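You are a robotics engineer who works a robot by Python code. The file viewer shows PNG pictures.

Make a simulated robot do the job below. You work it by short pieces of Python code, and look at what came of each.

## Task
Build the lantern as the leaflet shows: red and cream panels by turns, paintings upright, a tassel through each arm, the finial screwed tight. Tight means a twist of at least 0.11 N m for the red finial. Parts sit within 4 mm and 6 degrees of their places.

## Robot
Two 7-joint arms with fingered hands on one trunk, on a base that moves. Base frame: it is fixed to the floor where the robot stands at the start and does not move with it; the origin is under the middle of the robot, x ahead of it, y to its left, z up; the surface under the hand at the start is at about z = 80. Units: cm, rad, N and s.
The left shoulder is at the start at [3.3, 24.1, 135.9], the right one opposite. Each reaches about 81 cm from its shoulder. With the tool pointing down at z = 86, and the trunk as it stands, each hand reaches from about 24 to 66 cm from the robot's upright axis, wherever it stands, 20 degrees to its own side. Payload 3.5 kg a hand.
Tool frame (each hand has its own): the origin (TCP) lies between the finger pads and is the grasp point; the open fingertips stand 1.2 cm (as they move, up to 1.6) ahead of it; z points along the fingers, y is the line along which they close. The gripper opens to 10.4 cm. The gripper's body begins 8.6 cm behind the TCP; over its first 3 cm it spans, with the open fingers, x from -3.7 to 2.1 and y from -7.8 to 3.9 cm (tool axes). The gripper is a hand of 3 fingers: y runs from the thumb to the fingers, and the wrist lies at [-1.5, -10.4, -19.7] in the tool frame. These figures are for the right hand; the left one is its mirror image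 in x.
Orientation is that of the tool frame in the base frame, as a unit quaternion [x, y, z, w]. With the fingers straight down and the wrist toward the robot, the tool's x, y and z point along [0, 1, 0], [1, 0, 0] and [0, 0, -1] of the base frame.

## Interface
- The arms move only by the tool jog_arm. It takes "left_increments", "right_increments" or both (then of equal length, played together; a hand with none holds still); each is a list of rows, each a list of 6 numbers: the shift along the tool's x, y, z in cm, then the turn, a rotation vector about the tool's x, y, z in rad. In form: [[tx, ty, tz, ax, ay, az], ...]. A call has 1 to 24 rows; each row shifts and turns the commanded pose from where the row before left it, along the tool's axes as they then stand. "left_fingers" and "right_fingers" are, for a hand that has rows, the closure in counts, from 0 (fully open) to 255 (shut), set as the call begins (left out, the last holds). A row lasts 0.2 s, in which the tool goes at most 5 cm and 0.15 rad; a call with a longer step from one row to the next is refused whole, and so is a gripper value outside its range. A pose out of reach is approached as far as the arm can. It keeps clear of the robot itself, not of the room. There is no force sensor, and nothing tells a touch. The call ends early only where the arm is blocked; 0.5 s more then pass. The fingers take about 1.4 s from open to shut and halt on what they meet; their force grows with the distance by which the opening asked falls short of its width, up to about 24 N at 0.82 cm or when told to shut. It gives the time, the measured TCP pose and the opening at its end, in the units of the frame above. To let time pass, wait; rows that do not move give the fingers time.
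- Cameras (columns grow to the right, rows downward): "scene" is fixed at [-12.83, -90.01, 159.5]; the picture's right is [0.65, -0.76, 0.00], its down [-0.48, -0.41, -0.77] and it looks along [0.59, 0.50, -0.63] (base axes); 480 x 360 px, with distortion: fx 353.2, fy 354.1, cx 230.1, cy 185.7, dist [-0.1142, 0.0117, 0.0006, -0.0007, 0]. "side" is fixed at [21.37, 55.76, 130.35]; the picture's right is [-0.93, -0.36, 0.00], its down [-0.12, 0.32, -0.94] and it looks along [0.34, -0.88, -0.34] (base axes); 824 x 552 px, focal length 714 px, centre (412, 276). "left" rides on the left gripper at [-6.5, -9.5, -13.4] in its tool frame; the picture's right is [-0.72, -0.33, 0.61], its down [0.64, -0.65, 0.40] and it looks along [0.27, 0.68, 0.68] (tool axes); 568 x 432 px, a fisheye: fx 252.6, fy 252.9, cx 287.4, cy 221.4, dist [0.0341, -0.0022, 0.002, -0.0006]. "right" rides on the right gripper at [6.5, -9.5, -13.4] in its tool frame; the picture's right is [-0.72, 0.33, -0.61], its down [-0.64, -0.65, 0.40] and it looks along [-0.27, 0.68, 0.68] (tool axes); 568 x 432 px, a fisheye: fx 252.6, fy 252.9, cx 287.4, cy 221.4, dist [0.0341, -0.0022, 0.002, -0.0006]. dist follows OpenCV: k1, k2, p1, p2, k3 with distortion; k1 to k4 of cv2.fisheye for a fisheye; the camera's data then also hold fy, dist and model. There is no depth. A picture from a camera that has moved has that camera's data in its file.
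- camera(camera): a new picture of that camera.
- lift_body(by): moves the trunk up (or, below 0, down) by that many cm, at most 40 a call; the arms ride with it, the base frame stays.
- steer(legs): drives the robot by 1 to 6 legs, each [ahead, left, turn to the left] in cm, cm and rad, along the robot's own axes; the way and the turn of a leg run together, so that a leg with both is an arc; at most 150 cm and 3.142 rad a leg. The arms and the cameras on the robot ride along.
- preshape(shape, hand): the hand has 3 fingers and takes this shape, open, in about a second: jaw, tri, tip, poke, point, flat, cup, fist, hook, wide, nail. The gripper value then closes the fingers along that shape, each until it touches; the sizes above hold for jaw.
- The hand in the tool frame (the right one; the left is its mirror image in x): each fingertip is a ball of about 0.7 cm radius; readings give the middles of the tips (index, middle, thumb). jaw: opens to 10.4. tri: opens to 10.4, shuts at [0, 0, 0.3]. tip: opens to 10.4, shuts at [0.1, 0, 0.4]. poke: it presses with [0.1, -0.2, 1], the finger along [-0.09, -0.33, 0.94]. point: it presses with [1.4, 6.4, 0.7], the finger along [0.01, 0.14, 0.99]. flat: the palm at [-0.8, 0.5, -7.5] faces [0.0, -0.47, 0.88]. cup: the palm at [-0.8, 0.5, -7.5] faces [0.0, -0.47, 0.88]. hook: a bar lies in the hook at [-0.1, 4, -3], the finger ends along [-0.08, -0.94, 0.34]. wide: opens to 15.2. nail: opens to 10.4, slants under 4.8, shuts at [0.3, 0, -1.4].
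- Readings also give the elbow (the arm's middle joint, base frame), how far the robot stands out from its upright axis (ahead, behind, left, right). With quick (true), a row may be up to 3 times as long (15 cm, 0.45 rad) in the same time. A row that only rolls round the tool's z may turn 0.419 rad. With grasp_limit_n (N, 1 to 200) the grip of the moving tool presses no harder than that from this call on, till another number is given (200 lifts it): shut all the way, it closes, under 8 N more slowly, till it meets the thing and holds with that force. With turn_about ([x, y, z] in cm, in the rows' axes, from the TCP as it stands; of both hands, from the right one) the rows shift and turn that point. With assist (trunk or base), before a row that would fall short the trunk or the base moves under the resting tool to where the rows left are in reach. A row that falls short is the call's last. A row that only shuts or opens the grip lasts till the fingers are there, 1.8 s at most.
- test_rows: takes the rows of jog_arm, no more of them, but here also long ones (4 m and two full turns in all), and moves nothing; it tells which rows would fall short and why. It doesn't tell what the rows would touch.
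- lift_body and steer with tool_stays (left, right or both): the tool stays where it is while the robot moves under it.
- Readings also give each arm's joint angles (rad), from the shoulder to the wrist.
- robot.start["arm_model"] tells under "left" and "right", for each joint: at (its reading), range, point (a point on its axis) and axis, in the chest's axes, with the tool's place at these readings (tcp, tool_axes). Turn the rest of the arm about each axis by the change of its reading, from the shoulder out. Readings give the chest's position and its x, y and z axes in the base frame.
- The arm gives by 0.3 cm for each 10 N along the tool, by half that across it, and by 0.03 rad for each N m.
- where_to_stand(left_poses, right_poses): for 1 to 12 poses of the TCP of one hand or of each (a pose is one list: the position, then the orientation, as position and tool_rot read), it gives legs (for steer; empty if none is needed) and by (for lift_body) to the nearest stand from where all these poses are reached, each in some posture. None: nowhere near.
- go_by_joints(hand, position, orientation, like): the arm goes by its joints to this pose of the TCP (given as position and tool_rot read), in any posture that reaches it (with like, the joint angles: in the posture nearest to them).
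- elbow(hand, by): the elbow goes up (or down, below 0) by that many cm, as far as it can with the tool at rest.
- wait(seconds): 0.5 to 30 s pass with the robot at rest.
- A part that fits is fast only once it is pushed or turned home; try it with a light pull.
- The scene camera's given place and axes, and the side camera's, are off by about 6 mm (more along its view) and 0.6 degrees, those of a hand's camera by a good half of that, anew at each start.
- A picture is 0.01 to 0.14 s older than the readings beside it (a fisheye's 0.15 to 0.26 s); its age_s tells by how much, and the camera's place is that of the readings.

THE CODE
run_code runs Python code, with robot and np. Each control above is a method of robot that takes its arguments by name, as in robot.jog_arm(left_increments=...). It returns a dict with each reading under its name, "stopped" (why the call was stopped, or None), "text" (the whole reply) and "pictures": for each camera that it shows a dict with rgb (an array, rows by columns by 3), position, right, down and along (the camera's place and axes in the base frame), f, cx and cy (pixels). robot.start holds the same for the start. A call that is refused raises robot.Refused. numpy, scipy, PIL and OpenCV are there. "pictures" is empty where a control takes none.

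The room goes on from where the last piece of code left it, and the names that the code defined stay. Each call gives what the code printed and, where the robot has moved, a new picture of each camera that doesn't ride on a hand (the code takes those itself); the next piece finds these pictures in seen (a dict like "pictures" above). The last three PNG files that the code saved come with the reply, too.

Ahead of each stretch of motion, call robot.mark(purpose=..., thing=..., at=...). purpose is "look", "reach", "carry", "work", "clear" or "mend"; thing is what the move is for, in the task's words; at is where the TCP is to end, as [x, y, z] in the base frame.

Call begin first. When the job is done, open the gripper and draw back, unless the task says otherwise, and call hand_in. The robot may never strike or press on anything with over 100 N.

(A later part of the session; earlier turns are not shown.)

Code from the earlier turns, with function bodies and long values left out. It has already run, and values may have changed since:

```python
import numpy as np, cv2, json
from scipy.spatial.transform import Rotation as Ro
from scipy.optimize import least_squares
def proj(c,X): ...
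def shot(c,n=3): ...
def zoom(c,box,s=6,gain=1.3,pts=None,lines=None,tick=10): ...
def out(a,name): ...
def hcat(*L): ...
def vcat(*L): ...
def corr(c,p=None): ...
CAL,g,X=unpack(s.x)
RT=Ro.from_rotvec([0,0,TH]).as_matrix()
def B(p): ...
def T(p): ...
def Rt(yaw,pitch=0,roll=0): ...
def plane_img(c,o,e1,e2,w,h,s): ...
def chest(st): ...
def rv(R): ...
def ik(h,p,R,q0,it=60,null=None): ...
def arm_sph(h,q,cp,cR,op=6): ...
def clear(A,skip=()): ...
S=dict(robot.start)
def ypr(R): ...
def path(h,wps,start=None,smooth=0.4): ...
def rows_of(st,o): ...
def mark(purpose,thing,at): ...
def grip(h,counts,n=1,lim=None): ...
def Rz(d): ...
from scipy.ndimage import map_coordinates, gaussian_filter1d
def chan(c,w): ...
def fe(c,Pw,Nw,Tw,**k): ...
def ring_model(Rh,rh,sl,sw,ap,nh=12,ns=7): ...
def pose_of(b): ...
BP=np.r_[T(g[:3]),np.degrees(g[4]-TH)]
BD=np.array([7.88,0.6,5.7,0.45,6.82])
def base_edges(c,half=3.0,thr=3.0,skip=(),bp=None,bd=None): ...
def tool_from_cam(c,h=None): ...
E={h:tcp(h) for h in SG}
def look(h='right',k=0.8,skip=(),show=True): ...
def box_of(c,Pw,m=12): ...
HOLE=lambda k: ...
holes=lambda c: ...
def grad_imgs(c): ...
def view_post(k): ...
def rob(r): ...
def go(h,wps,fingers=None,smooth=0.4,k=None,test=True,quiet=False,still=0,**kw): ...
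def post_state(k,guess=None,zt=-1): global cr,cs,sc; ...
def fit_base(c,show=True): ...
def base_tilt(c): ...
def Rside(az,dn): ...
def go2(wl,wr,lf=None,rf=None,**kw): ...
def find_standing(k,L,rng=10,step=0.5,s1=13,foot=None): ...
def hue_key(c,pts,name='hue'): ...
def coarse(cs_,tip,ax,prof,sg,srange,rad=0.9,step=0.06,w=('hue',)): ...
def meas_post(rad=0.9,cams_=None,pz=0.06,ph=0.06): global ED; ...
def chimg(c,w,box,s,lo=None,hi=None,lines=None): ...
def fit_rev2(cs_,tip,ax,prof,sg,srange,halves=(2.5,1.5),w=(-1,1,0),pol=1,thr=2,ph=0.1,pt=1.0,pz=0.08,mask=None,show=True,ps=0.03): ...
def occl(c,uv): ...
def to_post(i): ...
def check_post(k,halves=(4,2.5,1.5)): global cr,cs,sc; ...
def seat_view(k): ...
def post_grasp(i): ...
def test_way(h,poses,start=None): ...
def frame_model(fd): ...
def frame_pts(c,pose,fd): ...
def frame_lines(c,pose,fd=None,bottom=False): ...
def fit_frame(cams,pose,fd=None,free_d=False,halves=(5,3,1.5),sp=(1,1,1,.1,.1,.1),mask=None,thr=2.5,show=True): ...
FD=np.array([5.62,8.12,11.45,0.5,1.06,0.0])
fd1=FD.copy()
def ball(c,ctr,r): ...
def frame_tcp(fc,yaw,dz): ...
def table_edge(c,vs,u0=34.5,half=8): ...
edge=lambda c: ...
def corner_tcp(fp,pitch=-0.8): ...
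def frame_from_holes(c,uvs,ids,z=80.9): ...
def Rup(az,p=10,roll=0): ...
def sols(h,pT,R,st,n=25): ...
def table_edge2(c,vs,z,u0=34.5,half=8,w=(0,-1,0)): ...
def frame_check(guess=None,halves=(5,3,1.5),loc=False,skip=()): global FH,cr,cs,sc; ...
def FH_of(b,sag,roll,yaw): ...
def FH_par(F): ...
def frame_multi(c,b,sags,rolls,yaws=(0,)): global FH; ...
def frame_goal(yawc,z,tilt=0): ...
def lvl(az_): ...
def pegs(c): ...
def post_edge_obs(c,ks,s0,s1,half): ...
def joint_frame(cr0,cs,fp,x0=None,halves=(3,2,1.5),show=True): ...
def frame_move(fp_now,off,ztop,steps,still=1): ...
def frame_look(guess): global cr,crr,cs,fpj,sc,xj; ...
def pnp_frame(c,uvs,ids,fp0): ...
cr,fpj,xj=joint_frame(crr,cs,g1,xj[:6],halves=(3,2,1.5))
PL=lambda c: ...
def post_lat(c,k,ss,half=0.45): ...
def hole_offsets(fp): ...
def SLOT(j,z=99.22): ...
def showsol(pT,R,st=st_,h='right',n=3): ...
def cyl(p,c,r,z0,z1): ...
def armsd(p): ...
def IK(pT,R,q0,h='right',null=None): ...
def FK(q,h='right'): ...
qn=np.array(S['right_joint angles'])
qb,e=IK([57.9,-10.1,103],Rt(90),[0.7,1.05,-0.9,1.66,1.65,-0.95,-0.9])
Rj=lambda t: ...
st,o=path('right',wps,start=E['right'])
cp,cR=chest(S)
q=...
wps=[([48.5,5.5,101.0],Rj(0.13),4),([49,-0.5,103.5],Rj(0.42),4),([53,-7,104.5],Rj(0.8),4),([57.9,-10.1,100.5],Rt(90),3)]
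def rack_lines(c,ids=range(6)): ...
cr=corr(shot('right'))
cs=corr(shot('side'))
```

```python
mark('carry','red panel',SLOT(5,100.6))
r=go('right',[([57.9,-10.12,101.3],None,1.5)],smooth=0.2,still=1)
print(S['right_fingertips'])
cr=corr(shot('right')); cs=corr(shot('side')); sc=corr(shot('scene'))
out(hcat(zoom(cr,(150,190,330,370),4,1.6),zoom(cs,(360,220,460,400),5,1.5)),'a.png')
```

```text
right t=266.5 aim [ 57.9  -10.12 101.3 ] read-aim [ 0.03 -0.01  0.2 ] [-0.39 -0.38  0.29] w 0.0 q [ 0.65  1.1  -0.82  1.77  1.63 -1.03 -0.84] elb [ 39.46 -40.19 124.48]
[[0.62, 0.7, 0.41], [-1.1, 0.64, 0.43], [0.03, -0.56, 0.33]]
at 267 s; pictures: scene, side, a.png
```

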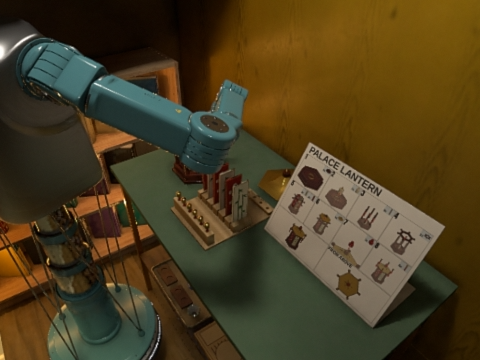

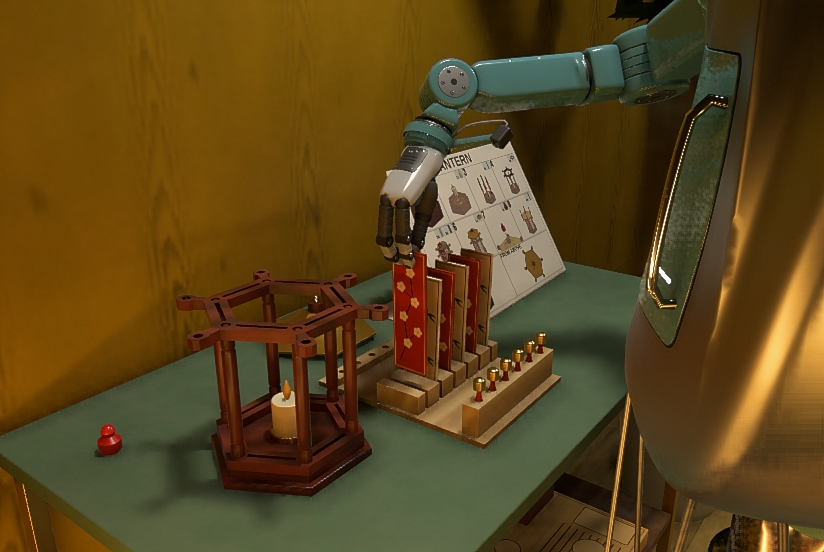

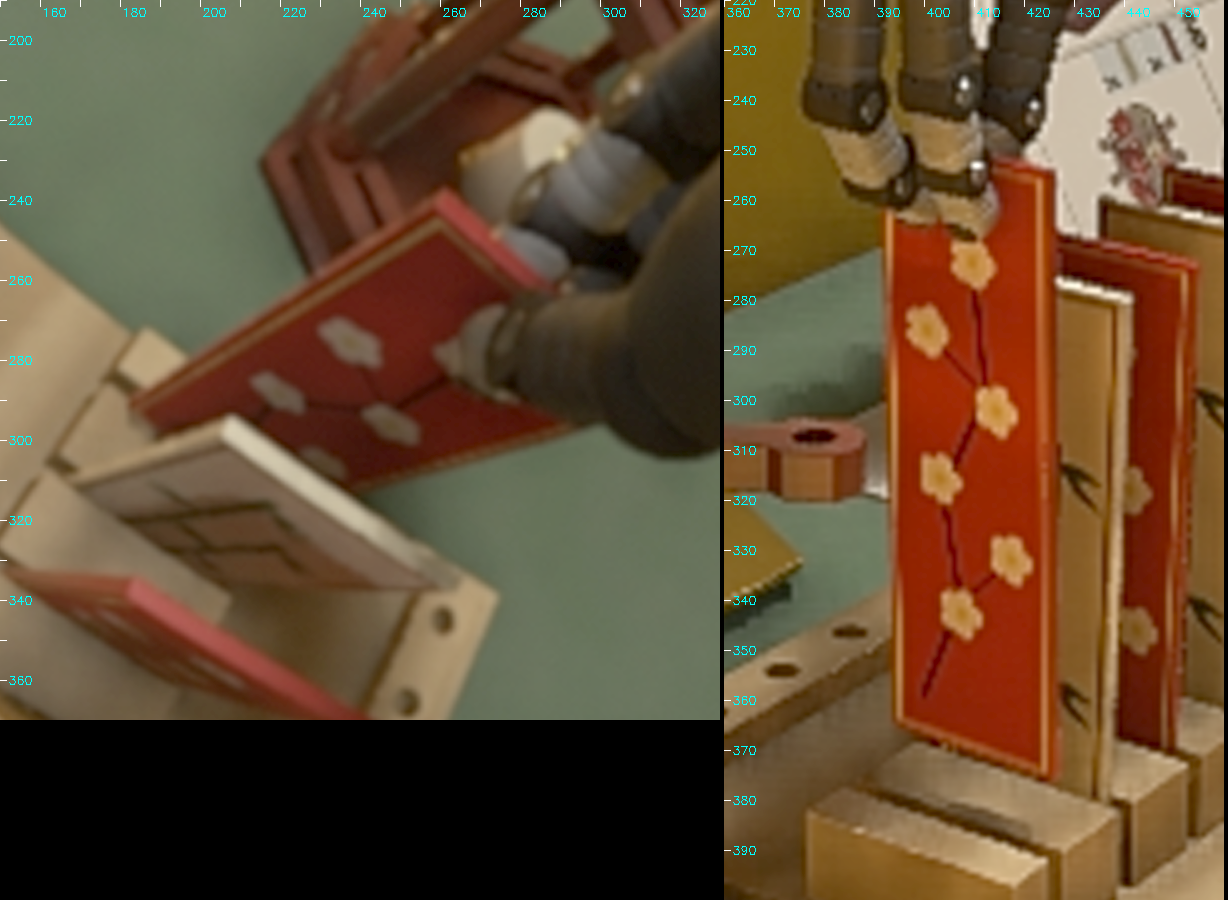

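```python
# panel frame: origin bottom centre, x along width, y normal, z up
def ppt(pose,l): return pose[0]+np.atleast_2d(l)@pose[1].T
PDm=np.array([5.45,17.0,0.3])
def f(x):
    pose=(B(x[:3]),RT@Ro.from_rotvec(x[3:6]).as_matrix()); W,H=x[6:8]; t=0.3
    return np.r_[(proj(cs,ppt(pose,[[W/2,t/2,0],[-W/2,t/2,0],[-W/2,t/2,H]]))-[[393,366],[424.6,375.8],[424.8,254.5]]).ravel(),
      (proj(cr,ppt(pose,[[-W/2,-t/2,H],[-W/2,t/2,H],[-W/2,-t/2,0]]))-[[257.5,240],[260.8,236.5],[182.5,293]]).ravel(),x[5]/0.02,x[4]/0.02]
s=least_squares(f,[57.9,-11,85,0,0,0,5.45,17]); print(s.x[:3],np.degrees(s.x[3:6]),s.x[6:],s.fun)
pp=(B(s.x[:3]),RT@Ro.from_rotvec(s.x[3:6]).as_matrix()); W,H=s.x[6:]
def rect(c,pose,side,s=40,W=5.45,H=17,m=0.8):
    R=pose[1]; return plane_img(c,pose[0]+R@[-W/2-m,side*0.15,H+m],R[:,0],-R[:,2],W+2*m,H+2*m,s)
g=lambda a:(255*(a/255.)**(1/1.5)).astype(np.uint8)
out(hcat(g(rect(cs,pp,1,W=W,H=H)),g(rect(cr,pp,-1,W=W,H=H)),g(rect(sc,pp,-1,W=W,H=H))),'a.png')
```

```text
[ 58.11 -10.54  84.66] [-1.3  -0.61  0.3 ] [ 5.24 17.43] [ 0.21 -0.59 -0.45  0.46 -0.27 -0.11  0.73 -0.11 -0.76  0.2  -0.49 -0.23  0.26 -0.53]
at 267 s; pictures: a.png
```

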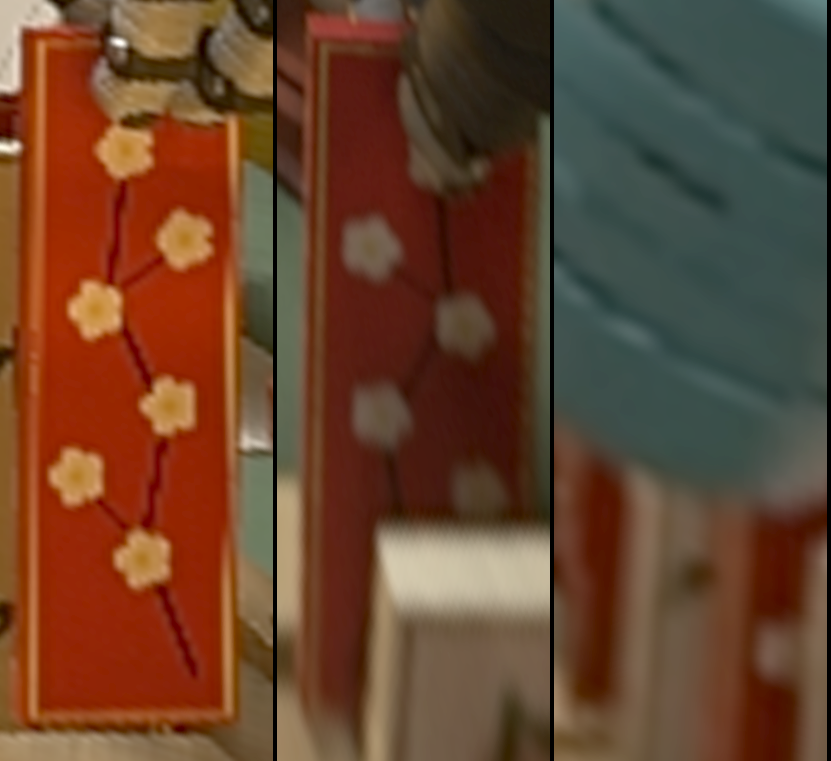

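```python
from scipy.ndimage import gaussian_filter, gaussian_filter1d
def prof(c,Pw,Tw,w,half=3,step=0.25,along=1.5):
    uv=proj(c,Pw); t=proj(c,Pw+0.05*Tw)-uv; t/=np.linalg.norm(t,axis=1)[:,None]; n=np.c_[-t[:,1],t[:,0]]
    s=np.arange(-half,half+1e-6,step); a=chan(c,w); P_=0
    for d in np.linspace(-along,along,5):
        q=uv[:,None]+s[None,:,None]*n[:,None]+d*t[:,None]; P_=P_+map_coordinates(a,[q[...,1],q[...,0]],order=3,mode='nearest',prefilter=True)/5
    return uv,n,s,P_
def ridges(c,Pw,Tw,w,half=3,sg=0.8):
    uv,n,s,P_=prof(c,Pw,Tw,w,half+2); D=-gaussian_filter1d(P_,sg/0.25,axis=1,order=2)*16; m=np.abs(s)<=half; D=D[:,m]; s=s[m]
    i=np.clip(D.argmax(1),1,len(s)-2); k=np.arange(len(i)); a,b,c_=D[k,i-1],D[k,i],D[k,i+1]
    d=s[i]+0.25*np.clip(0.5*(a-c_)/(a-2*b+c_-1e-9),-1,1); return uv+d[:,None]*n,n,b*(D.argmax(1)==i)
def border(wb,hb,b0,side,t=0.3):
    z=np.linspace(0.04,0.96,24); x=np.linspace(-0.42,0.42,9); y=side*t/2
    P_=np.vstack([np.c_[np.full(24,-wb/2),np.full(24,y),b0+z*hb],np.c_[np.full(24,wb/2),np.full(24,y),b0+z*hb],np.c_[x*wb,np.full(9,y),np.full(9,b0)],np.c_[x*wb,np.full(9,y),np.full(9,b0+hb)]])
    Tm=np.vstack([np.tile([0,0,1.],(48,1)),np.tile([1.,0,0],(18,1))]); return P_,Tm
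x=np.r_[s.x[:6],4.7,16.75]; mk=lambda x:(B(x[:3]),RT@Ro.from_rotvec(x[3:6]).as_matrix())
for half in (3,2,1.5):
    D=[]
    for c,side,thr in ((cs,1,10),(cr,-1,2.5)):
        P_,Tm=border(x[6],x[7],0.3,side); pose=mk(x); e,n,b=ridges(c,ppt(pose,P_),Tm@pose[1].T,(0,1,0),half)
        ok=b>thr
        if side==1: ok&=~((P_[:,2]>14.8)&(P_[:,0]>-1))
        else: ok&=~((P_[:,2]>13.5)&(P_[:,0]>-0.6))&~((P_[:,2]<5.5)&(P_[:,0]>-1.6))
        D.append((c,side,ok,e[ok],n[ok]))
    f=lambda x:np.r_[np.concatenate([rob(((proj(c,ppt(mk(x),border(x[6],x[7],0.3,side)[0][ok]))-e)*n).sum(1)/0.3) for c,side,ok,e,n in D]),x[5]/0.02]
    so=least_squares(f,x); x=so.x
print(x[:3],np.degrees(x[3:6]),x[6:],[d[2].sum() for d in D],np.median(np.abs(so.fun))*0.3)
pp=mk(x); W,H=x[6]+0.6,x[7]+0.6
im=hcat(g(rect(cs,pp,1,W=W,H=H)),g(rect(cr,pp,-1,W=W,H=H)))
out(hcat(im,zoom(cr,(170,225,310,320),6,1.6,pts=D[1][3])),'a.png')
# thickness from the top faces of the cream and red panels in the rack
for i,w_,xs in ((1,(0.3,0.4,0.3),(0.08,0.35)),(2,(1,0,0),(0.08,0.35))):
    Pw=np.array([X['N%df'%i]+(X['N%db'%i]-X['N%df'%i])*t for t in np.linspace(*xs,6)]); Tw=np.tile(B([1,0,0]),(6,1))
    uv,n,s_,P_=prof(cr,Pw,Tw,w_,half=9); k=np.abs(((proj(cr,Pw+B([0,1,0])*0.1)-uv)*n).sum(1)).mean()/0.1
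    print(i,'px/cm',k); print(np.round(P_.mean(0)[::2]))
```

```text
[ 58.04 -10.74  84.56] [-1.34  0.2  -1.31] [ 4.97 16.95] [np.int64(49), np.int64(27)] 0.07550260491723411
1 px/cm 12.765622188925324
[ 29.  26.  23.  20.  17.  16.  16.  16.  17.  18.  19.  19.  19.  19.  17.  16.  18.  29.  50.  78. 108. 134. 151. 160. 164. 164. 164. 163. 158. 147. 129.
 104.  80.  62.  54.  53.  55.]
2 px/cm 14.318138227256215
[ 43.  51.  61.  71.  77.  81.  83.  83.  84.  85.  86.  87.  88.  89.  91.  93.  97. 102. 109. 116. 123. 130. 136. 140. 142. 142. 141. 138. 132. 122. 107.
  92.  79.  69.  64.  61.  59.]
at 267 s; pictures: a.png
```

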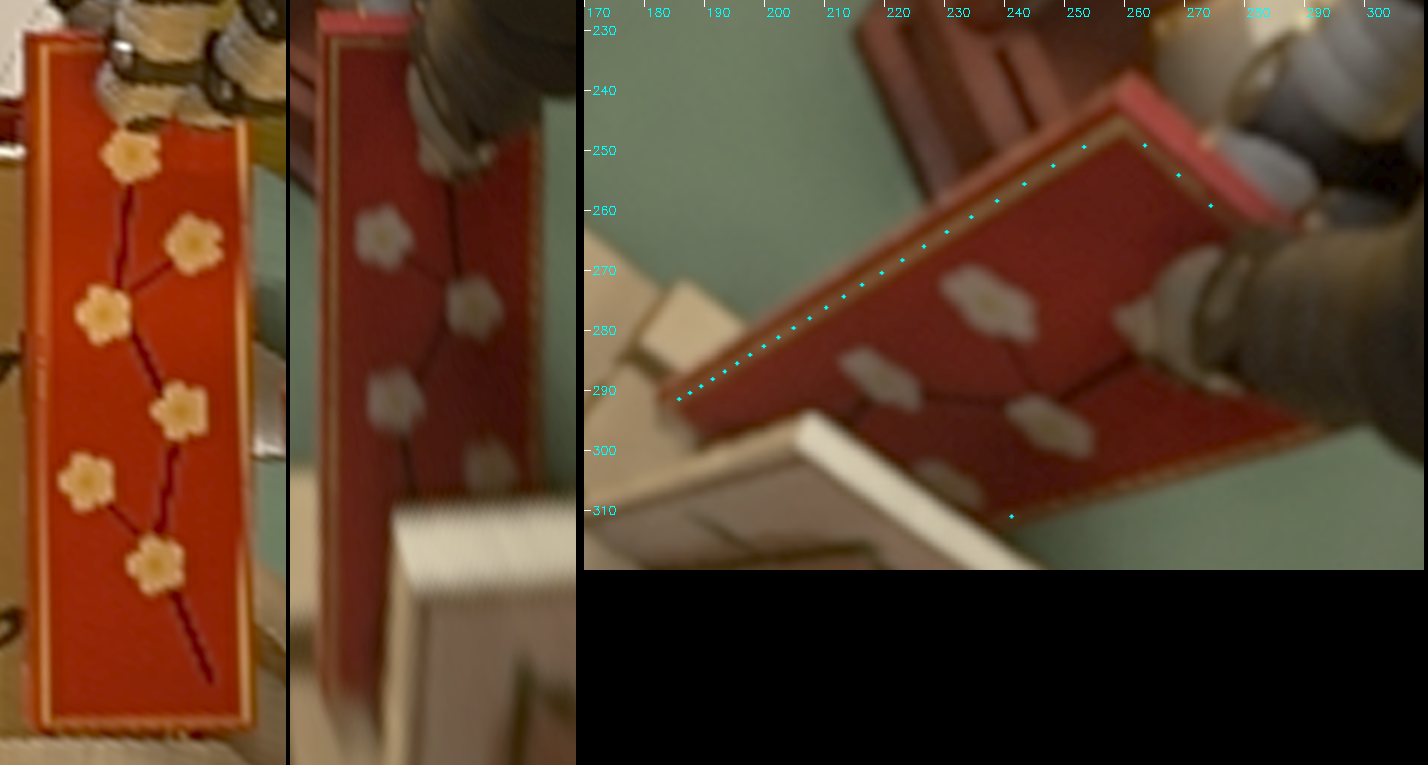

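```python
PW,PH,PT=5.5,17.5,0.4
def inv(a): return (-a[1].T@a[0],a[1].T)
def mul(a,b): return (a[0]+a[1]@b[0],a[1]@b[1])
def slot_pose(j,yaw,z,ref=None):
    """panel pose (bottom centre) over slot j, its y along yaw"""
    return (B(SLOT(j,z)),RT@Rz(yaw-90))
INH=mul(inv(tool_from_cam(cr)),pp); print('in hand',INH[0],np.degrees(rv(INH[1]@np.diag([-1,1,-1.]))))
tg=mul(slot_pose(5,118.8,100.3),inv(INH)); print(T(tg[0]),ypr(tg[1]))
pt=T(tg[0])
r=go('right',[([58.3,-9.8,pt[2]+1.0],None,3.2),(pt+[0,0,0.8],tg[1],2.6,0.11),(pt,tg[1],1.0)],still=2)
print(S['right_fingertips'])
crr=corr(shot('right')); cs=corr(shot('side')); sc=corr(shot('scene'))
def panel_lines(c,pose,col=(0,255,255)):
    L=[]
    for sy in (-1,1):
        C=np.array([[-1,sy,0],[1,sy,0],[1,sy,1],[-1,sy,1],[-1,sy,0]])*[PW/2,PT/2,PH]
        if (c['position']-pose[0])@pose[1][:,1]*sy>0: L.append((proj(c,ppt(pose,np.vstack([np.linspace(C[i],C[i+1],8) for i in range(4)]))),col))
    return L
pg=mul(tool_from_cam(crr),INH)
out(hcat(zoom(crr,(130,180,330,380),4,1.8),zoom(crr,(130,180,330,380),4,1.8,lines=panel_lines(crr,pg)+frame_lines(crr,fpj,fd1,False))),'a.png')
out(hcat(zoom(cs,(260,130,370,310),5,1.5),zoom(cs,(260,130,370,310),5,1.5,lines=panel_lines(cs,pg)+frame_lines(cs,fpj,fd1,False))),'b.png')
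```

```text
in hand [ 0.01 -0.36 16.91] [1.07 0.66 1.67]
[ 66.52   1.21 117.21] [120.47   1.06  -0.67]
right t=269.8 aim [ 66.52   1.21 117.21] read-aim [-0.19  0.24  0.24] [-0.52 -0.52 -0.06] w 0.0 q [ 1.32  0.52 -0.88  1.02  1.7  -1.71 -1.27] elb [ 50.34 -22.32 129.89]
[[0.46, 0.72, 0.33], [-1.04, 0.6, 0.42], [0.03, -0.56, 0.33]]
at 270 s; pictures: scene, side, a.png, b.png
```

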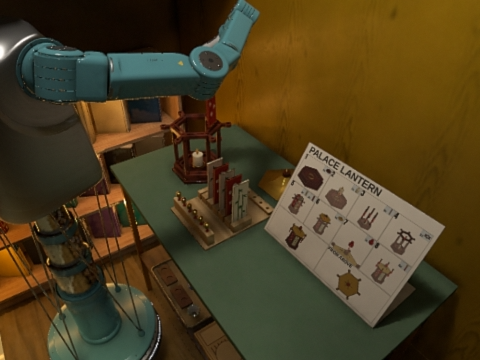

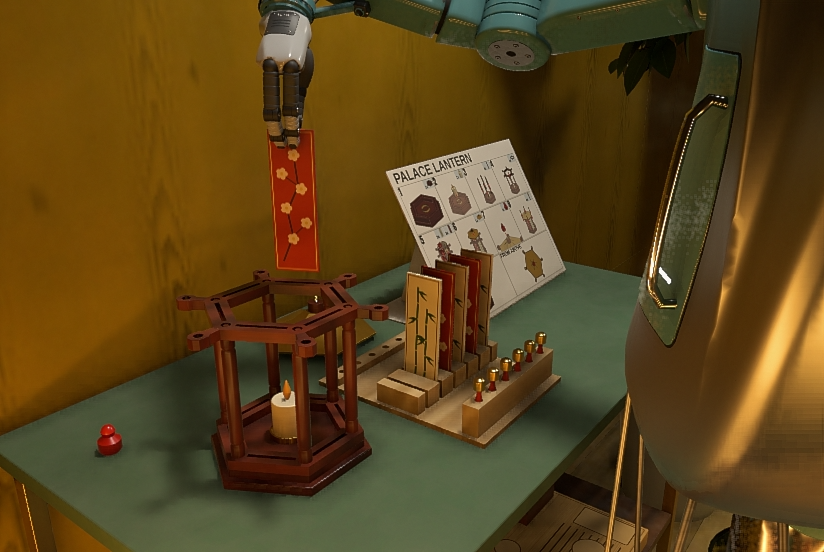

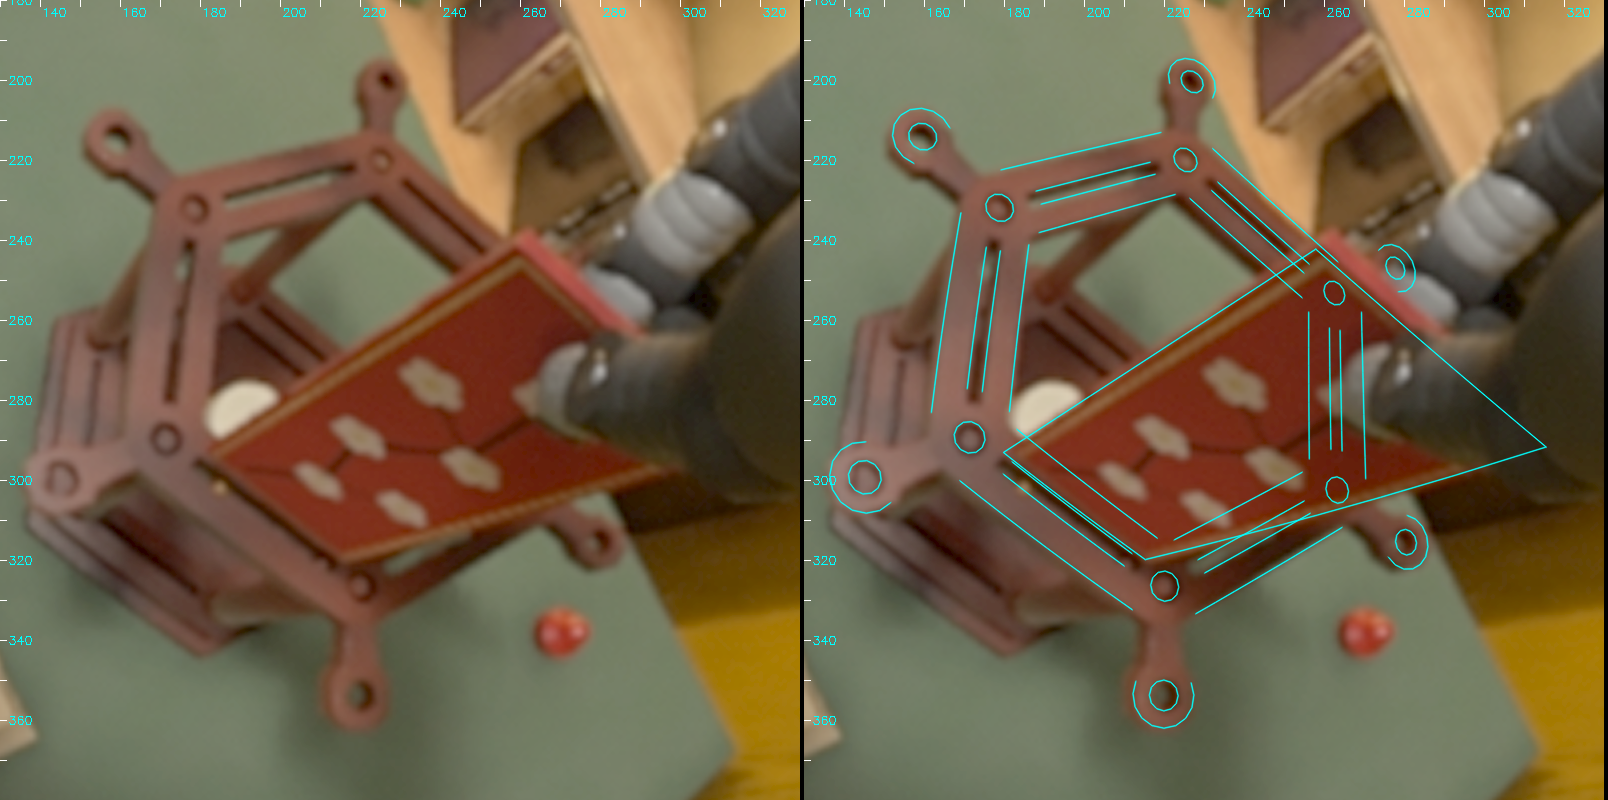

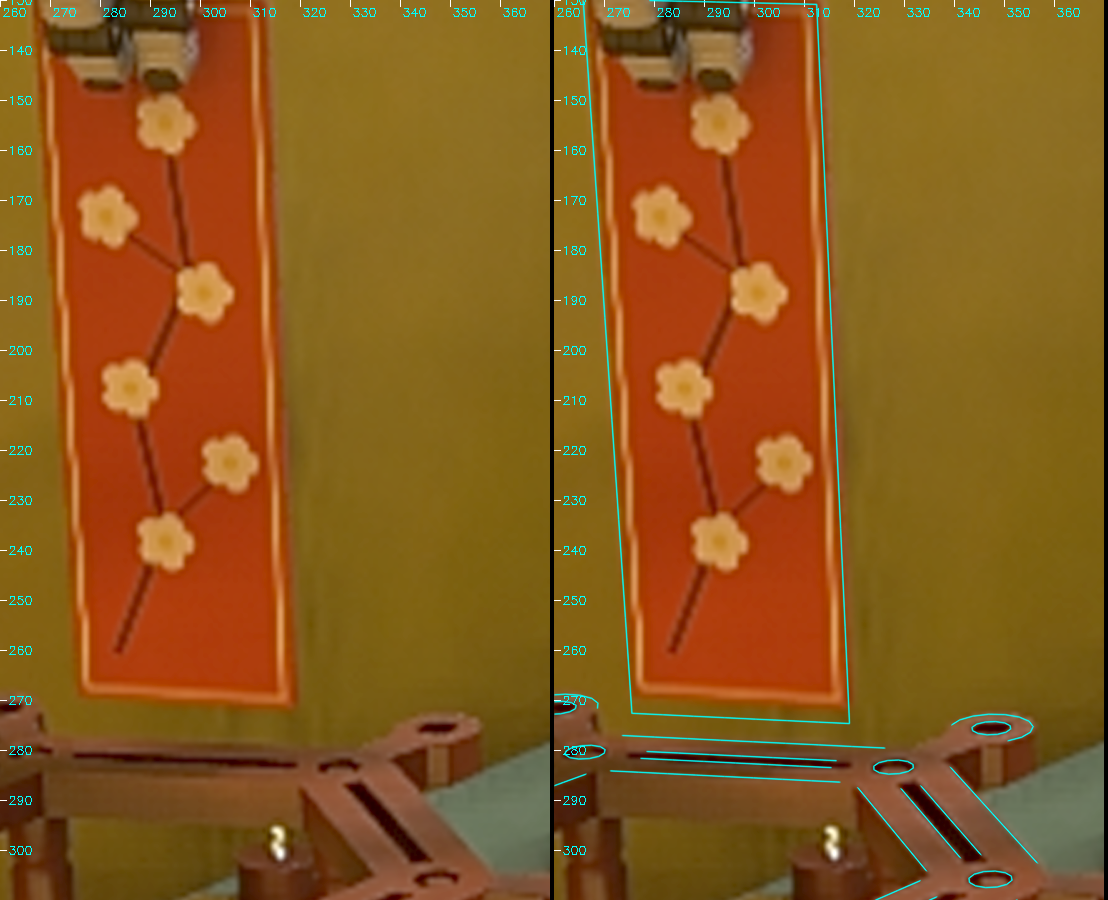

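```python
print(fd1,FD)
FZ=99.22
FP=np.array([63.46,7.23,BP[3]-0.15])     # frame u,v,yaw
def fpose(f): return (B([f[0],f[1],FZ]),RT@Rz(f[2]))
PLACED=[]
def occluded(c,Pw,panel=None,skip_frame=False,m=0.15):
    """is the sight line to these points cut by frame, posts, candle, set panels or the held panel?"""
    o=T(c['position']); P_=T(Pw); d=P_-o; bad=np.zeros(len(P_),bool); ctr=np.array(FP[:2])
    an=np.radians(FP[2]-30+60*np.arange(6)); Nn=np.c_[np.cos(an),np.sin(an)]; ac=an+np.pi/6; Cn=np.c_[np.cos(ac),np.sin(ac)]
    if not skip_frame:
        for z in (FZ,FZ-0.6,FZ-1.2):
            t=(z-o[2])/d[:,2]; q=o[:2]+t[:,None]*d[:,:2]-ctr; ap=(q@Nn.T).max(1); al=q@Cn.T; ac_=np.abs(q@np.c_[-Cn[:,1],Cn[:,0]].T)
            inn=((ap>5.62-m)&(ap<8.12+m))|((al>8)&(al<11.45)&(ac_<0.65+m)).any(1)|(np.hypot(al-11.45,ac_)<1.1+m).any(1)
            bad|=inn&(t>0)&(t<0.999)
    for cx,r_,z0,z1 in [(HOLE(k)[:2],0.78,83,98) for k in range(6)]+[(np.array(BP[:2]),1.75,81,89),(np.array(BP[:2]),0.5,89,92)]:
        dd=d[:,:2]; a=(dd*dd).sum(1); b=dd@(o[:2]-cx); cc=((o[:2]-cx)**2).sum()-(r_+m)**2; D=b*b-a*cc; sq=np.sqrt(np.maximum(D,0))
        t0,t1=(-b-sq)/a,np.minimum((-b+sq)/a,0.995); za,zb=o[2]+t0*d[:,2],o[2]+t1*d[:,2]
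        bad|=(D>0)&(t0<t1)&(t1>0)&(np.minimum(za,zb)<z1)&(np.maximum(za,zb)>z0)
    for ps in [slot_pose(j,BP[3]-30+60*j,FZ-PH-0.3) for j in PLACED]+([panel] if panel is not None else []):
        ol=(c['position']-ps[0])@ps[1]; dl=(Pw-c['position'])@ps[1]
        for y in (-PT/2-m/2,PT/2+m/2):
            t=(y-ol[1])/dl[:,1]; q=ol+t[:,None]*dl; bad|=(t>0)&(t<0.999)&(np.abs(q[:,0])<PW/2+m)&(q[:,2]>-3*m)&(q[:,2]<PH+m)
    return bad
HANDPOLY=np.array([[254,276],[262,262],[268,240],[276,226],[300,200],[340,165],[380,150],[568,150],[568,432],[400,432],[330,325],[296,308],[268,296]])
def in_hand_mask(c,uv):
    if c['name']!='right': return np.zeros(len(uv),bool)
    from matplotlib.path import Path
    return Path(HANDPOLY).contains_points(uv)
try: in_hand_mask(crr,np.zeros((1,2)))
except Exception as e:
    print('no mpl'); HM=np.zeros((432,568),np.uint8); cv2.fillPoly(HM,[HANDPOLY.astype(np.int32)],1)
    def in_hand_mask(c,uv):
        if c['name'] not in('right',): return np.zeros(len(uv),bool)
        q=np.round(uv).astype(int); return HM[np.clip(q[:,1],0,431),np.clip(q[:,0],0,567)]>0
t_=np.arange(12)*np.pi/6; RINGP=np.vstack([np.c_[7.879*np.cos(k*np.pi/3)+0.46*np.cos(t_),7.879*np.sin(k*np.pi/3)+0.46*np.sin(t_),0*t_] for k in range(6)]); RINGT=np.tile(np.c_[-np.sin(t_),np.cos(t_),0*t_],(6,1))
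def frame_feats(c,fp,panel,half):
    p,R=fp; L=[]
    if c['name'] in('left','right'):
        e,n,b=ridges(c,RINGP@R.T+p,RINGT@R.T,(-1,0,0),min(half,2.2),sg=0.7); Pw=RINGP@R.T+p
        ok=(b>2)&~occluded(c,Pw,panel,True)&~in_hand_mask(c,e); L.append((RINGP[ok],e[ok],n[ok]))
    Pm,Nm,Tm,I=frame_model(fd1); Pw=Pm@R.T+p; Nw=Nm@R.T
    sil=((c['position']-Pw)*Nw).sum(1)>0.1*np.linalg.norm(c['position']-Pw,axis=1)   # the top edge is the outline there
    if c['name'] in('left','right'):
        e,n,b=fe(c,Pw,Nw,Tm@R.T,half=half,w=(1,-0.85,0)); ok=(b>2.5)&(I>=30)&sil
    else:
        e,n,b=fe(c,Pw,Nw,Tm@R.T,half=half,w=(1,0,0)); ok=(b>8)&(I>=6)&(I<24)
        for j in PLACED: ok&=(I!=6+(j-1)%6)&(I!=12+(j-1)%6)
    ok&=~occluded(c,Pw,panel,True)&~in_hand_mask(c,e); L.append((Pm[ok],e[ok],n[ok]))
    return [np.vstack(a) for a in zip(*L)]
x=np.zeros(9); SG=np.array([.3]*3+[.01]*3+[.15,.15,0.5])
for half in (3,2,1.5):
    c=corr(crr,x[:6]); fp=fpose(FP+x[6:]); D=[frame_feats(cc,fp,pg,half) for cc in (c,cs)]
    def f(x):
        fp=fpose(FP+x[6:]); f.r=[((proj(cc,ppt(fp,d[0]))-d[1])*d[2]).sum(1) for cc,d in zip((corr(crr,x[:6]),cs),D)]
        return np.r_[0.6*rob(np.concatenate(f.r)/0.4),x/SG]
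    so=least_squares(f,x,x_scale=SG); x=so.x
f(x); print(x[:3],np.degrees(x[3:6]),x[6:],[(len(r_),np.median(np.abs(r_))) for r_ in f.r],np.sqrt(np.diag(np.linalg.inv(so.jac.T@so.jac))))
cr=corr(crr,x[:6]); fp=fpose(FP+x[6:])
out(zoom(cr,(130,180,310,370),6,1.8,pts=D[0][1],lines=frame_lines(cr,fp,fd1,False)),'a.png')
```

```text
[ 5.62  8.12 11.45  0.5   1.06  1.2 ] [ 5.62  8.12 11.45  0.5   1.06  0.  ]
no mpl
[ 0.   -0.08 -0.19] [-0.09  0.12  0.11] [ 0.   -0.    0.07] [(77, np.float64(0.4278895806040251)), (168, np.float64(0.12238730477344592))] [0.21 0.21 0.1  0.01 0.01 0.01 0.02 0.02 0.1 ]
at 270 s; pictures: a.png
```

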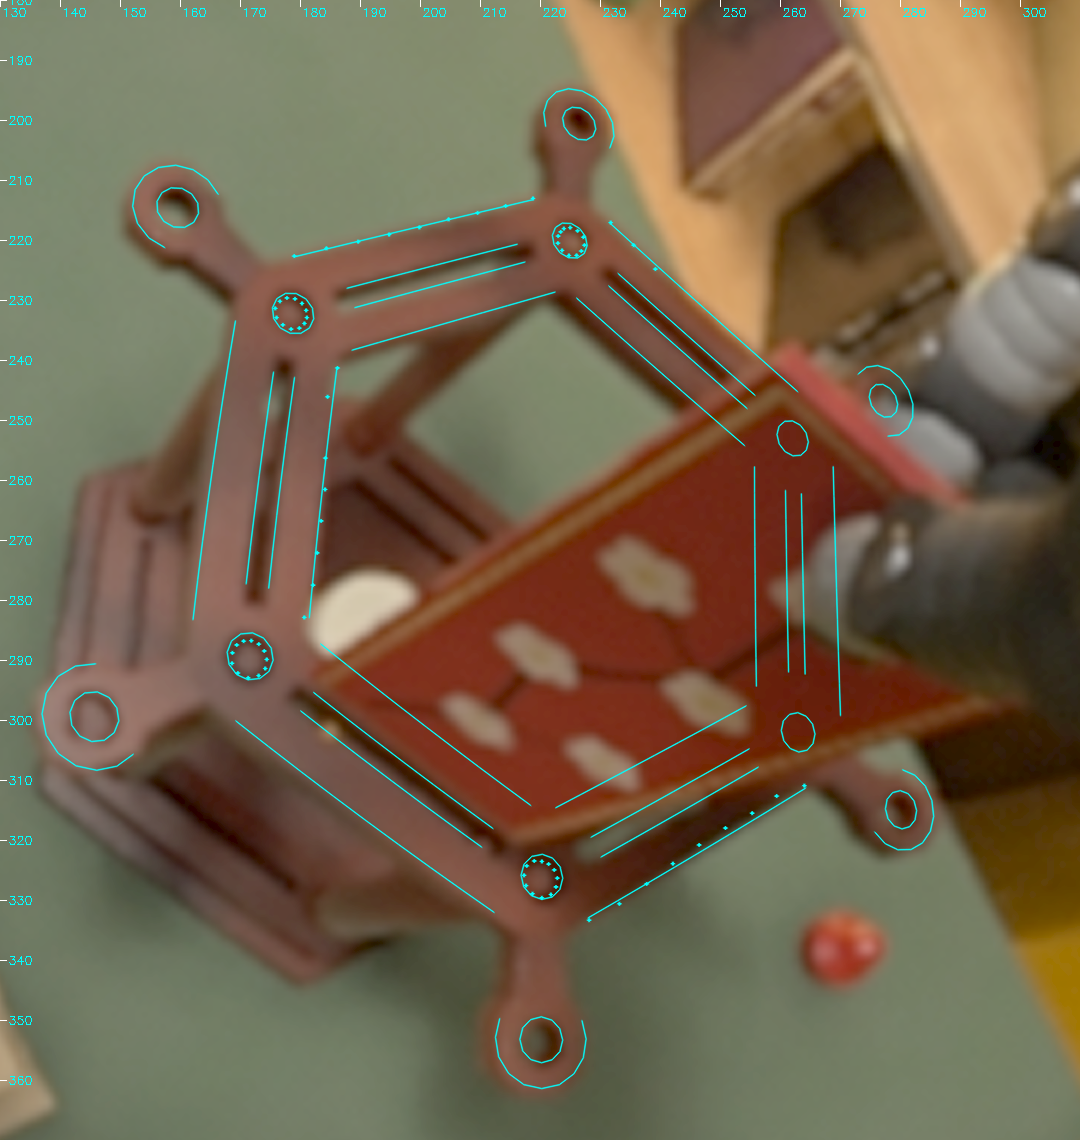

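```python
RINGP=np.vstack([np.c_[7.879*np.cos(k*np.pi/3)+0.41*np.cos(t_),7.879*np.sin(k*np.pi/3)+0.41*np.sin(t_),0*t_] for k in range(6)])
x=np.r_[np.zeros(6),4.95,16.95]; mk=lambda x:(pg[0]+x[:3],Ro.from_rotvec(x[3:6]).as_matrix()@pg[1])
for half in (4,2,1.5):
    D=[]
    for c,side,thr in ((cs,1,10),(cr,-1,2.0)):
        P_,Tm=border(x[6],x[7],0.275,side,PT); pose=mk(x); e,n,b=ridges(c,ppt(pose,P_),Tm@pose[1].T,(0,1,0),half if side==1 else min(half,2.5))
        ok=(b>thr)&~in_hand_mask(c,e)
        if side==1: ok&=~((P_[:,2]>14.8)&(P_[:,0]>-1))
        D.append((c,side,ok,e[ok],n[ok]))
    def f(x):
        f.r=[((proj(c,ppt(mk(x),border(x[6],x[7],0.275,side,PT)[0][ok]))-e)*n).sum(1) for c,side,ok,e,n in D]; return rob(np.concatenate(f.r)/0.3)
    so=least_squares(f,x); x=so.x
f(x); pp=mk(x); print(T(pp[0])-SLOT(5),np.degrees(rv((RT@Rz(28.8)).T@pp[1])),x[6:],[(len(r_),np.median(np.abs(r_))) for r_ in f.r]); print(np.round(f.r[1],1))
W,H=x[6]+0.55,x[7]+0.55
im=hcat(g(rect(cs,pp,1,W=W,H=H)),g(rect(cr,pp,-1,W=W,H=H))[:,::-1])
out(hcat(im,zoom(cr,(170,225,310,330),6,1.6,pts=D[1][3])),'a.png')
```

```text
[-0.11 -0.09  1.55] [-0.63 -0.48 -1.55] [ 4.98 16.9 ] [(55, np.float64(0.10533169746121243)), (52, np.float64(0.06942556494474587))]
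[ 0.  -0.1 -0.2 -0.2 -0.2 -0.1 -0.  -0.   0.   0.2  0.  -0.  -0.1  0.   0.2  0.   0.  -0.   0.  -0.   0.1 -0.   0.1 -0.  -0.1 -0.1 -0.2 -0.1 -0.1  0.   0.1
 -0.2 -0.1 -0.  -0.1 -0.1 -0.1 -0.   0.   0.1  0.1  0.3 -0.1  0.1  0.   0.2  0.3  0.3  0.1  0.   0.3 -0.1]
at 270 s; pictures: a.png
```

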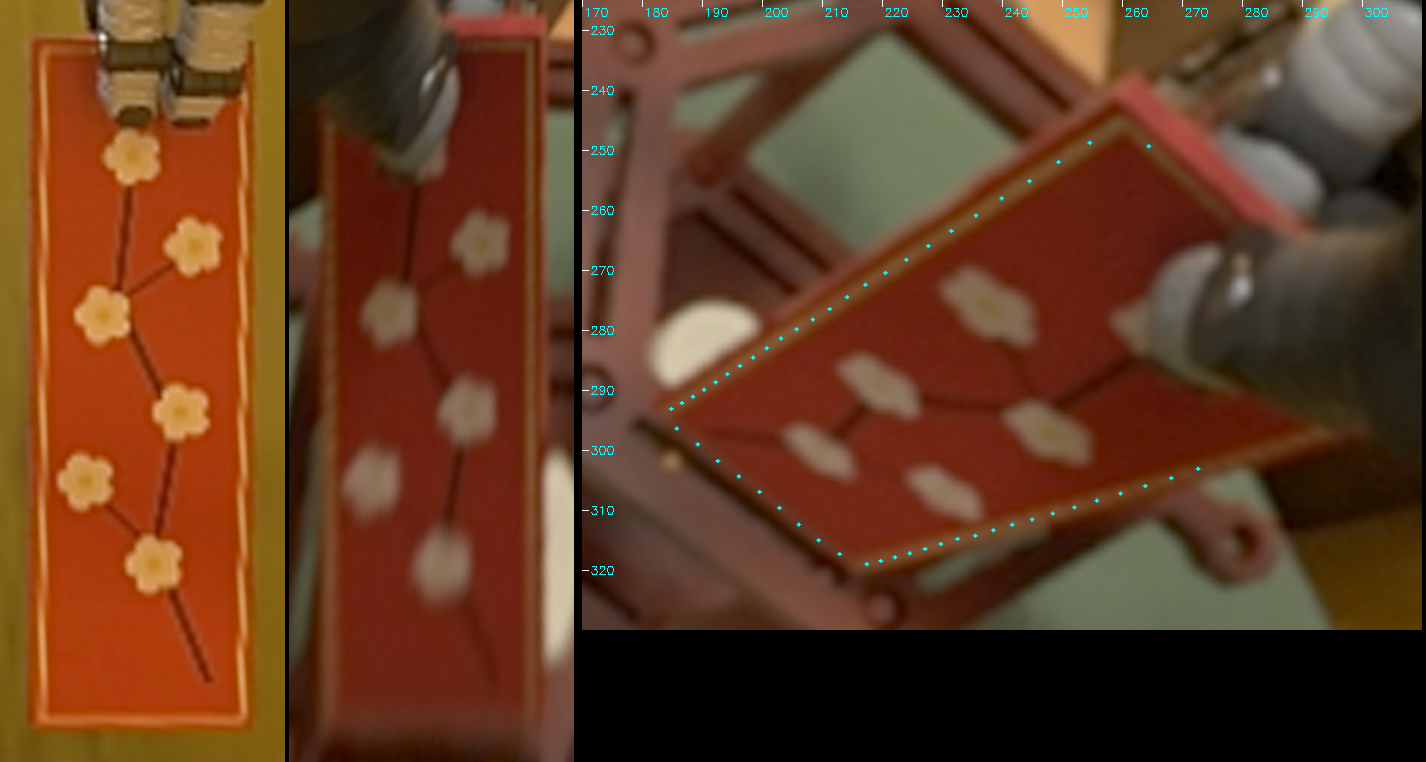

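```python
PW,PH,PT,WB,HB,B0=5.46,17.36,0.4,4.98,16.9,0.23
PCOL={'red':((0,1,0),2.0,8),'cream':((0,0,-1),2.0,4)}
def panel_feats(c,pose,col,half):
    ol=(c['position']-pose[0])@pose[1]; side=1 if ol[1]>0 else -1
    P_,Tm=border(WB,HB,B0,side,PT); Pw=ppt(pose,P_); w,t1,t2=PCOL[col]; hand=c['name'] in('left','right')
    e,n,b=ridges(c,Pw,Tm@pose[1].T,w,half); ok=(b>(t1 if hand else t2))&~in_hand_mask(c,e)&~occluded(c,Pw)
    if not hand:
        ok&=P_[:,2]<14.6
        if abs(ol[1])/np.linalg.norm(ol)<0.3: ok[:]=False
    return P_[ok],e[ok],n[ok]
def slot_frame(j,yaw,f=None,z=None):
    f=FP if f is None else f; a=np.radians(f[2]-30+60*j); d=(yaw-(f[2]-30+60*j)+90)%180-90
    return (B([f[0]+6.824*np.cos(a),f[1]+6.824*np.sin(a),FZ if z is None else z]),RT@Rz(yaw-d-90))
def panel_look(j,yaw,col,halves=(3.5,2,1.5),pics=True,x0=None,useb=False):
    global crr,cr,cs,pp,INH,FP,xp,PD_
    crr=corr(shot('right')); cs=corr(shot('side'))
    x=np.zeros(15); SGx=np.array([.3]*3+[.01]*3+[.2,.2,1.0]+[1.]*3+[.06]*3)
    cam=lambda x:corr(crr,x[:6])
    pan=lambda x:mul(mul(tool_from_cam(cam(x)),(x[9:12],Ro.from_rotvec(x[12:]).as_matrix())),INH)
    Pb=ppt(pose_of(BP),ring_model(*BD)[0])
    for half in halves:
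        c=cam(x); fp=fpose(FP+x[6:9]); p_=pan(x)
        DF=[frame_feats(cc,fp,p_,half) for cc in (c,cs)]; DP=[panel_feats(cc,p_,col,half) for cc in (c,cs)]
        ib,eb,nb=base_edges(c,min(half,2),thr=2.5,skip=tuple(range(6))+tuple(6+(k-1)%6 for k in PLACED)+tuple(12+(k-1)%6 for k in PLACED))
        ok=~occluded(c,Pb[ib],p_)&~in_hand_mask(c,eb); ib,eb,nb=ib[ok],eb[ok],nb[ok]
        def f(x):
            fp=fpose(FP+x[6:9]); p_=pan(x); C=(cam(x),cs)
            f.r=[((proj(cc,ppt(fp,d[0]))-d[1])*d[2]).sum(1) for cc,d in zip(C,DF)]+[((proj(cc,ppt(p_,d[0]))-d[1])*d[2]).sum(1) for cc,d in zip(C,DP)]+[((proj(C[0],Pb[ib])-eb)*nb).sum(1) if len(ib) else np.zeros(0)]
            return np.r_[0.6*rob(np.concatenate(f.r)/0.35),x/SGx]
        so=least_squares(f,x,x_scale=SGx); x=so.x
    f(x); cr=cam(x); pp=pan(x); FP=FP+x[6:9]; INH0=INH; INH=mul(inv(tool_from_cam(cr)),pp); xp=x; PD_=(DF,DP,eb)
    sf=slot_frame(j,yaw); rel=mul(inv(sf),pp); C=np.linalg.inv(so.jac.T@so.jac)
    def gq(x): return np.r_[mul(inv(slot_frame(j,yaw,FP+x[6:9]-xp[6:9])),pan(x))[0]]
    INHs=INH; INH=INH0; J=np.array([(gq(x+1e-4*np.eye(15)[i])-gq(x))/1e-4 for i in range(15)]).T; INH=INHs
    print('n/res',[(len(r_),round(float(np.median(np.abs(r_))),2) if len(r_) else 0) for r_ in f.r],'cam',x[:3],np.degrees(x[3:6]),'frame',FP-BP[[0,1,3]])
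    print('bottom vs frame slot (along,normal,up)',rel[0],'sd',np.sqrt(np.diag(J@C@J.T)),'rot',np.degrees(rv(rel[1])),'| crept',INH[0]-INH0[0])
    if rel[0][2]<0:
        t=-rel[0][2]/rel[1][2,2]; bs=slot_frame(j,yaw,BP[[0,1,3]],BP[2]); rb=mul(inv(bs),pp)
        print('  at frame top',(rel[0]+t*rel[1][:,2])[:2],' bottom vs base slot',rb[0],'yaw %.2f'%np.degrees(rv(rb[1])[2]))
    if pics:
        L=lambda c:panel_lines(c,pp)+[(proj(c,ppt(s_,np.array([[-1,-1,0],[1,-1,0],[1,1,0],[-1,1,0],[-1,-1,0]])*[2.83,0.27,0])),(255,0,255)) for s_ in (sf,slot_frame(j,yaw,BP[[0,1,3]],BP[2]))]
        bx=box_of(cr,ppt(pp,[[-3,0,0],[3,0,0]]),18); bs=box_of(cs,ppt(pp,[[-3,0,0],[3,0,0]]),18)
        out(vcat(hcat(zoom(cr,bx,8,1.9),zoom(cr,bx,8,1.9,lines=L(cr))),hcat(zoom(cs,bs,7,1.6),zoom(cs,bs,7,1.6,lines=L(cs)))),'a.png')
    return rel
def panel_go(goal,steps=None,still=2,speed=1.0,rot=True):
    """move so that the panel comes to the pose goal, as a relative move from the seen pose"""
    tv=tool_from_cam(cr); tn=mul(goal,inv(INH))
    if not rot: tn=(tv[0]+goal[0]-pp[0],tv[1])
    d=mul(inv(tv),tn); E['right']=tv; tg=mul(E['right'],d)
    return go('right',[(T(tg[0]),tg[1],speed,0.05)],smooth=0.2,still=still,k=0)
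INH=mul(inv(tool_from_cam(cr)),(pp[0]+pp[1]@[0,0,0.045],pp[1]))
rel=panel_look(5,118.8,'red',pics=False)
panel_go(slot_frame(5,118.8,z=FZ+0.4))
rel=panel_look(5,118.8,'red')
```

```text
n/res [(74, 0.19), (168, 0.11), (51, 0.06), (51, 0.11), (38, 0.21)] cam [ 0.01 -0.05 -0.09] [-0.02  0.08  0.17] frame [ 0.04 -0.02 -0.12]
bottom vs frame slot (along,normal,up) [-0.17  0.05  1.61] sd [0.02 0.03 0.03] rot [-0.49 -0.42 -1.11] | crept [ 0.02 -0.03 -0.1 ]
right t=270.9 aim [ 66.52   1.24 116.22] read-aim [ 0.14  0.02 -0.08] [ 0.06 -0.15  0.08] w 0.0 q [ 1.32  0.5  -0.88  0.96  1.7  -1.72 -1.33] elb [ 50.11 -21.76 129.62]
n/res [(72, 0.23), (160, 0.12), (47, 0.06), (51, 0.16), (36, 0.21)] cam [-0.17 -0.11 -0.12] [-0.05 -0.02  0.04] frame [ 0.04 -0.02 -0.08]
bottom vs frame slot (along,normal,up) [-0.04 -0.16  0.37] sd [0.02 0.04 0.03] rot [-0.28  0.04  0.33] | crept [ 0.04 -0.11  0.05]
at 271 s; pictures: scene, side, a.png
```

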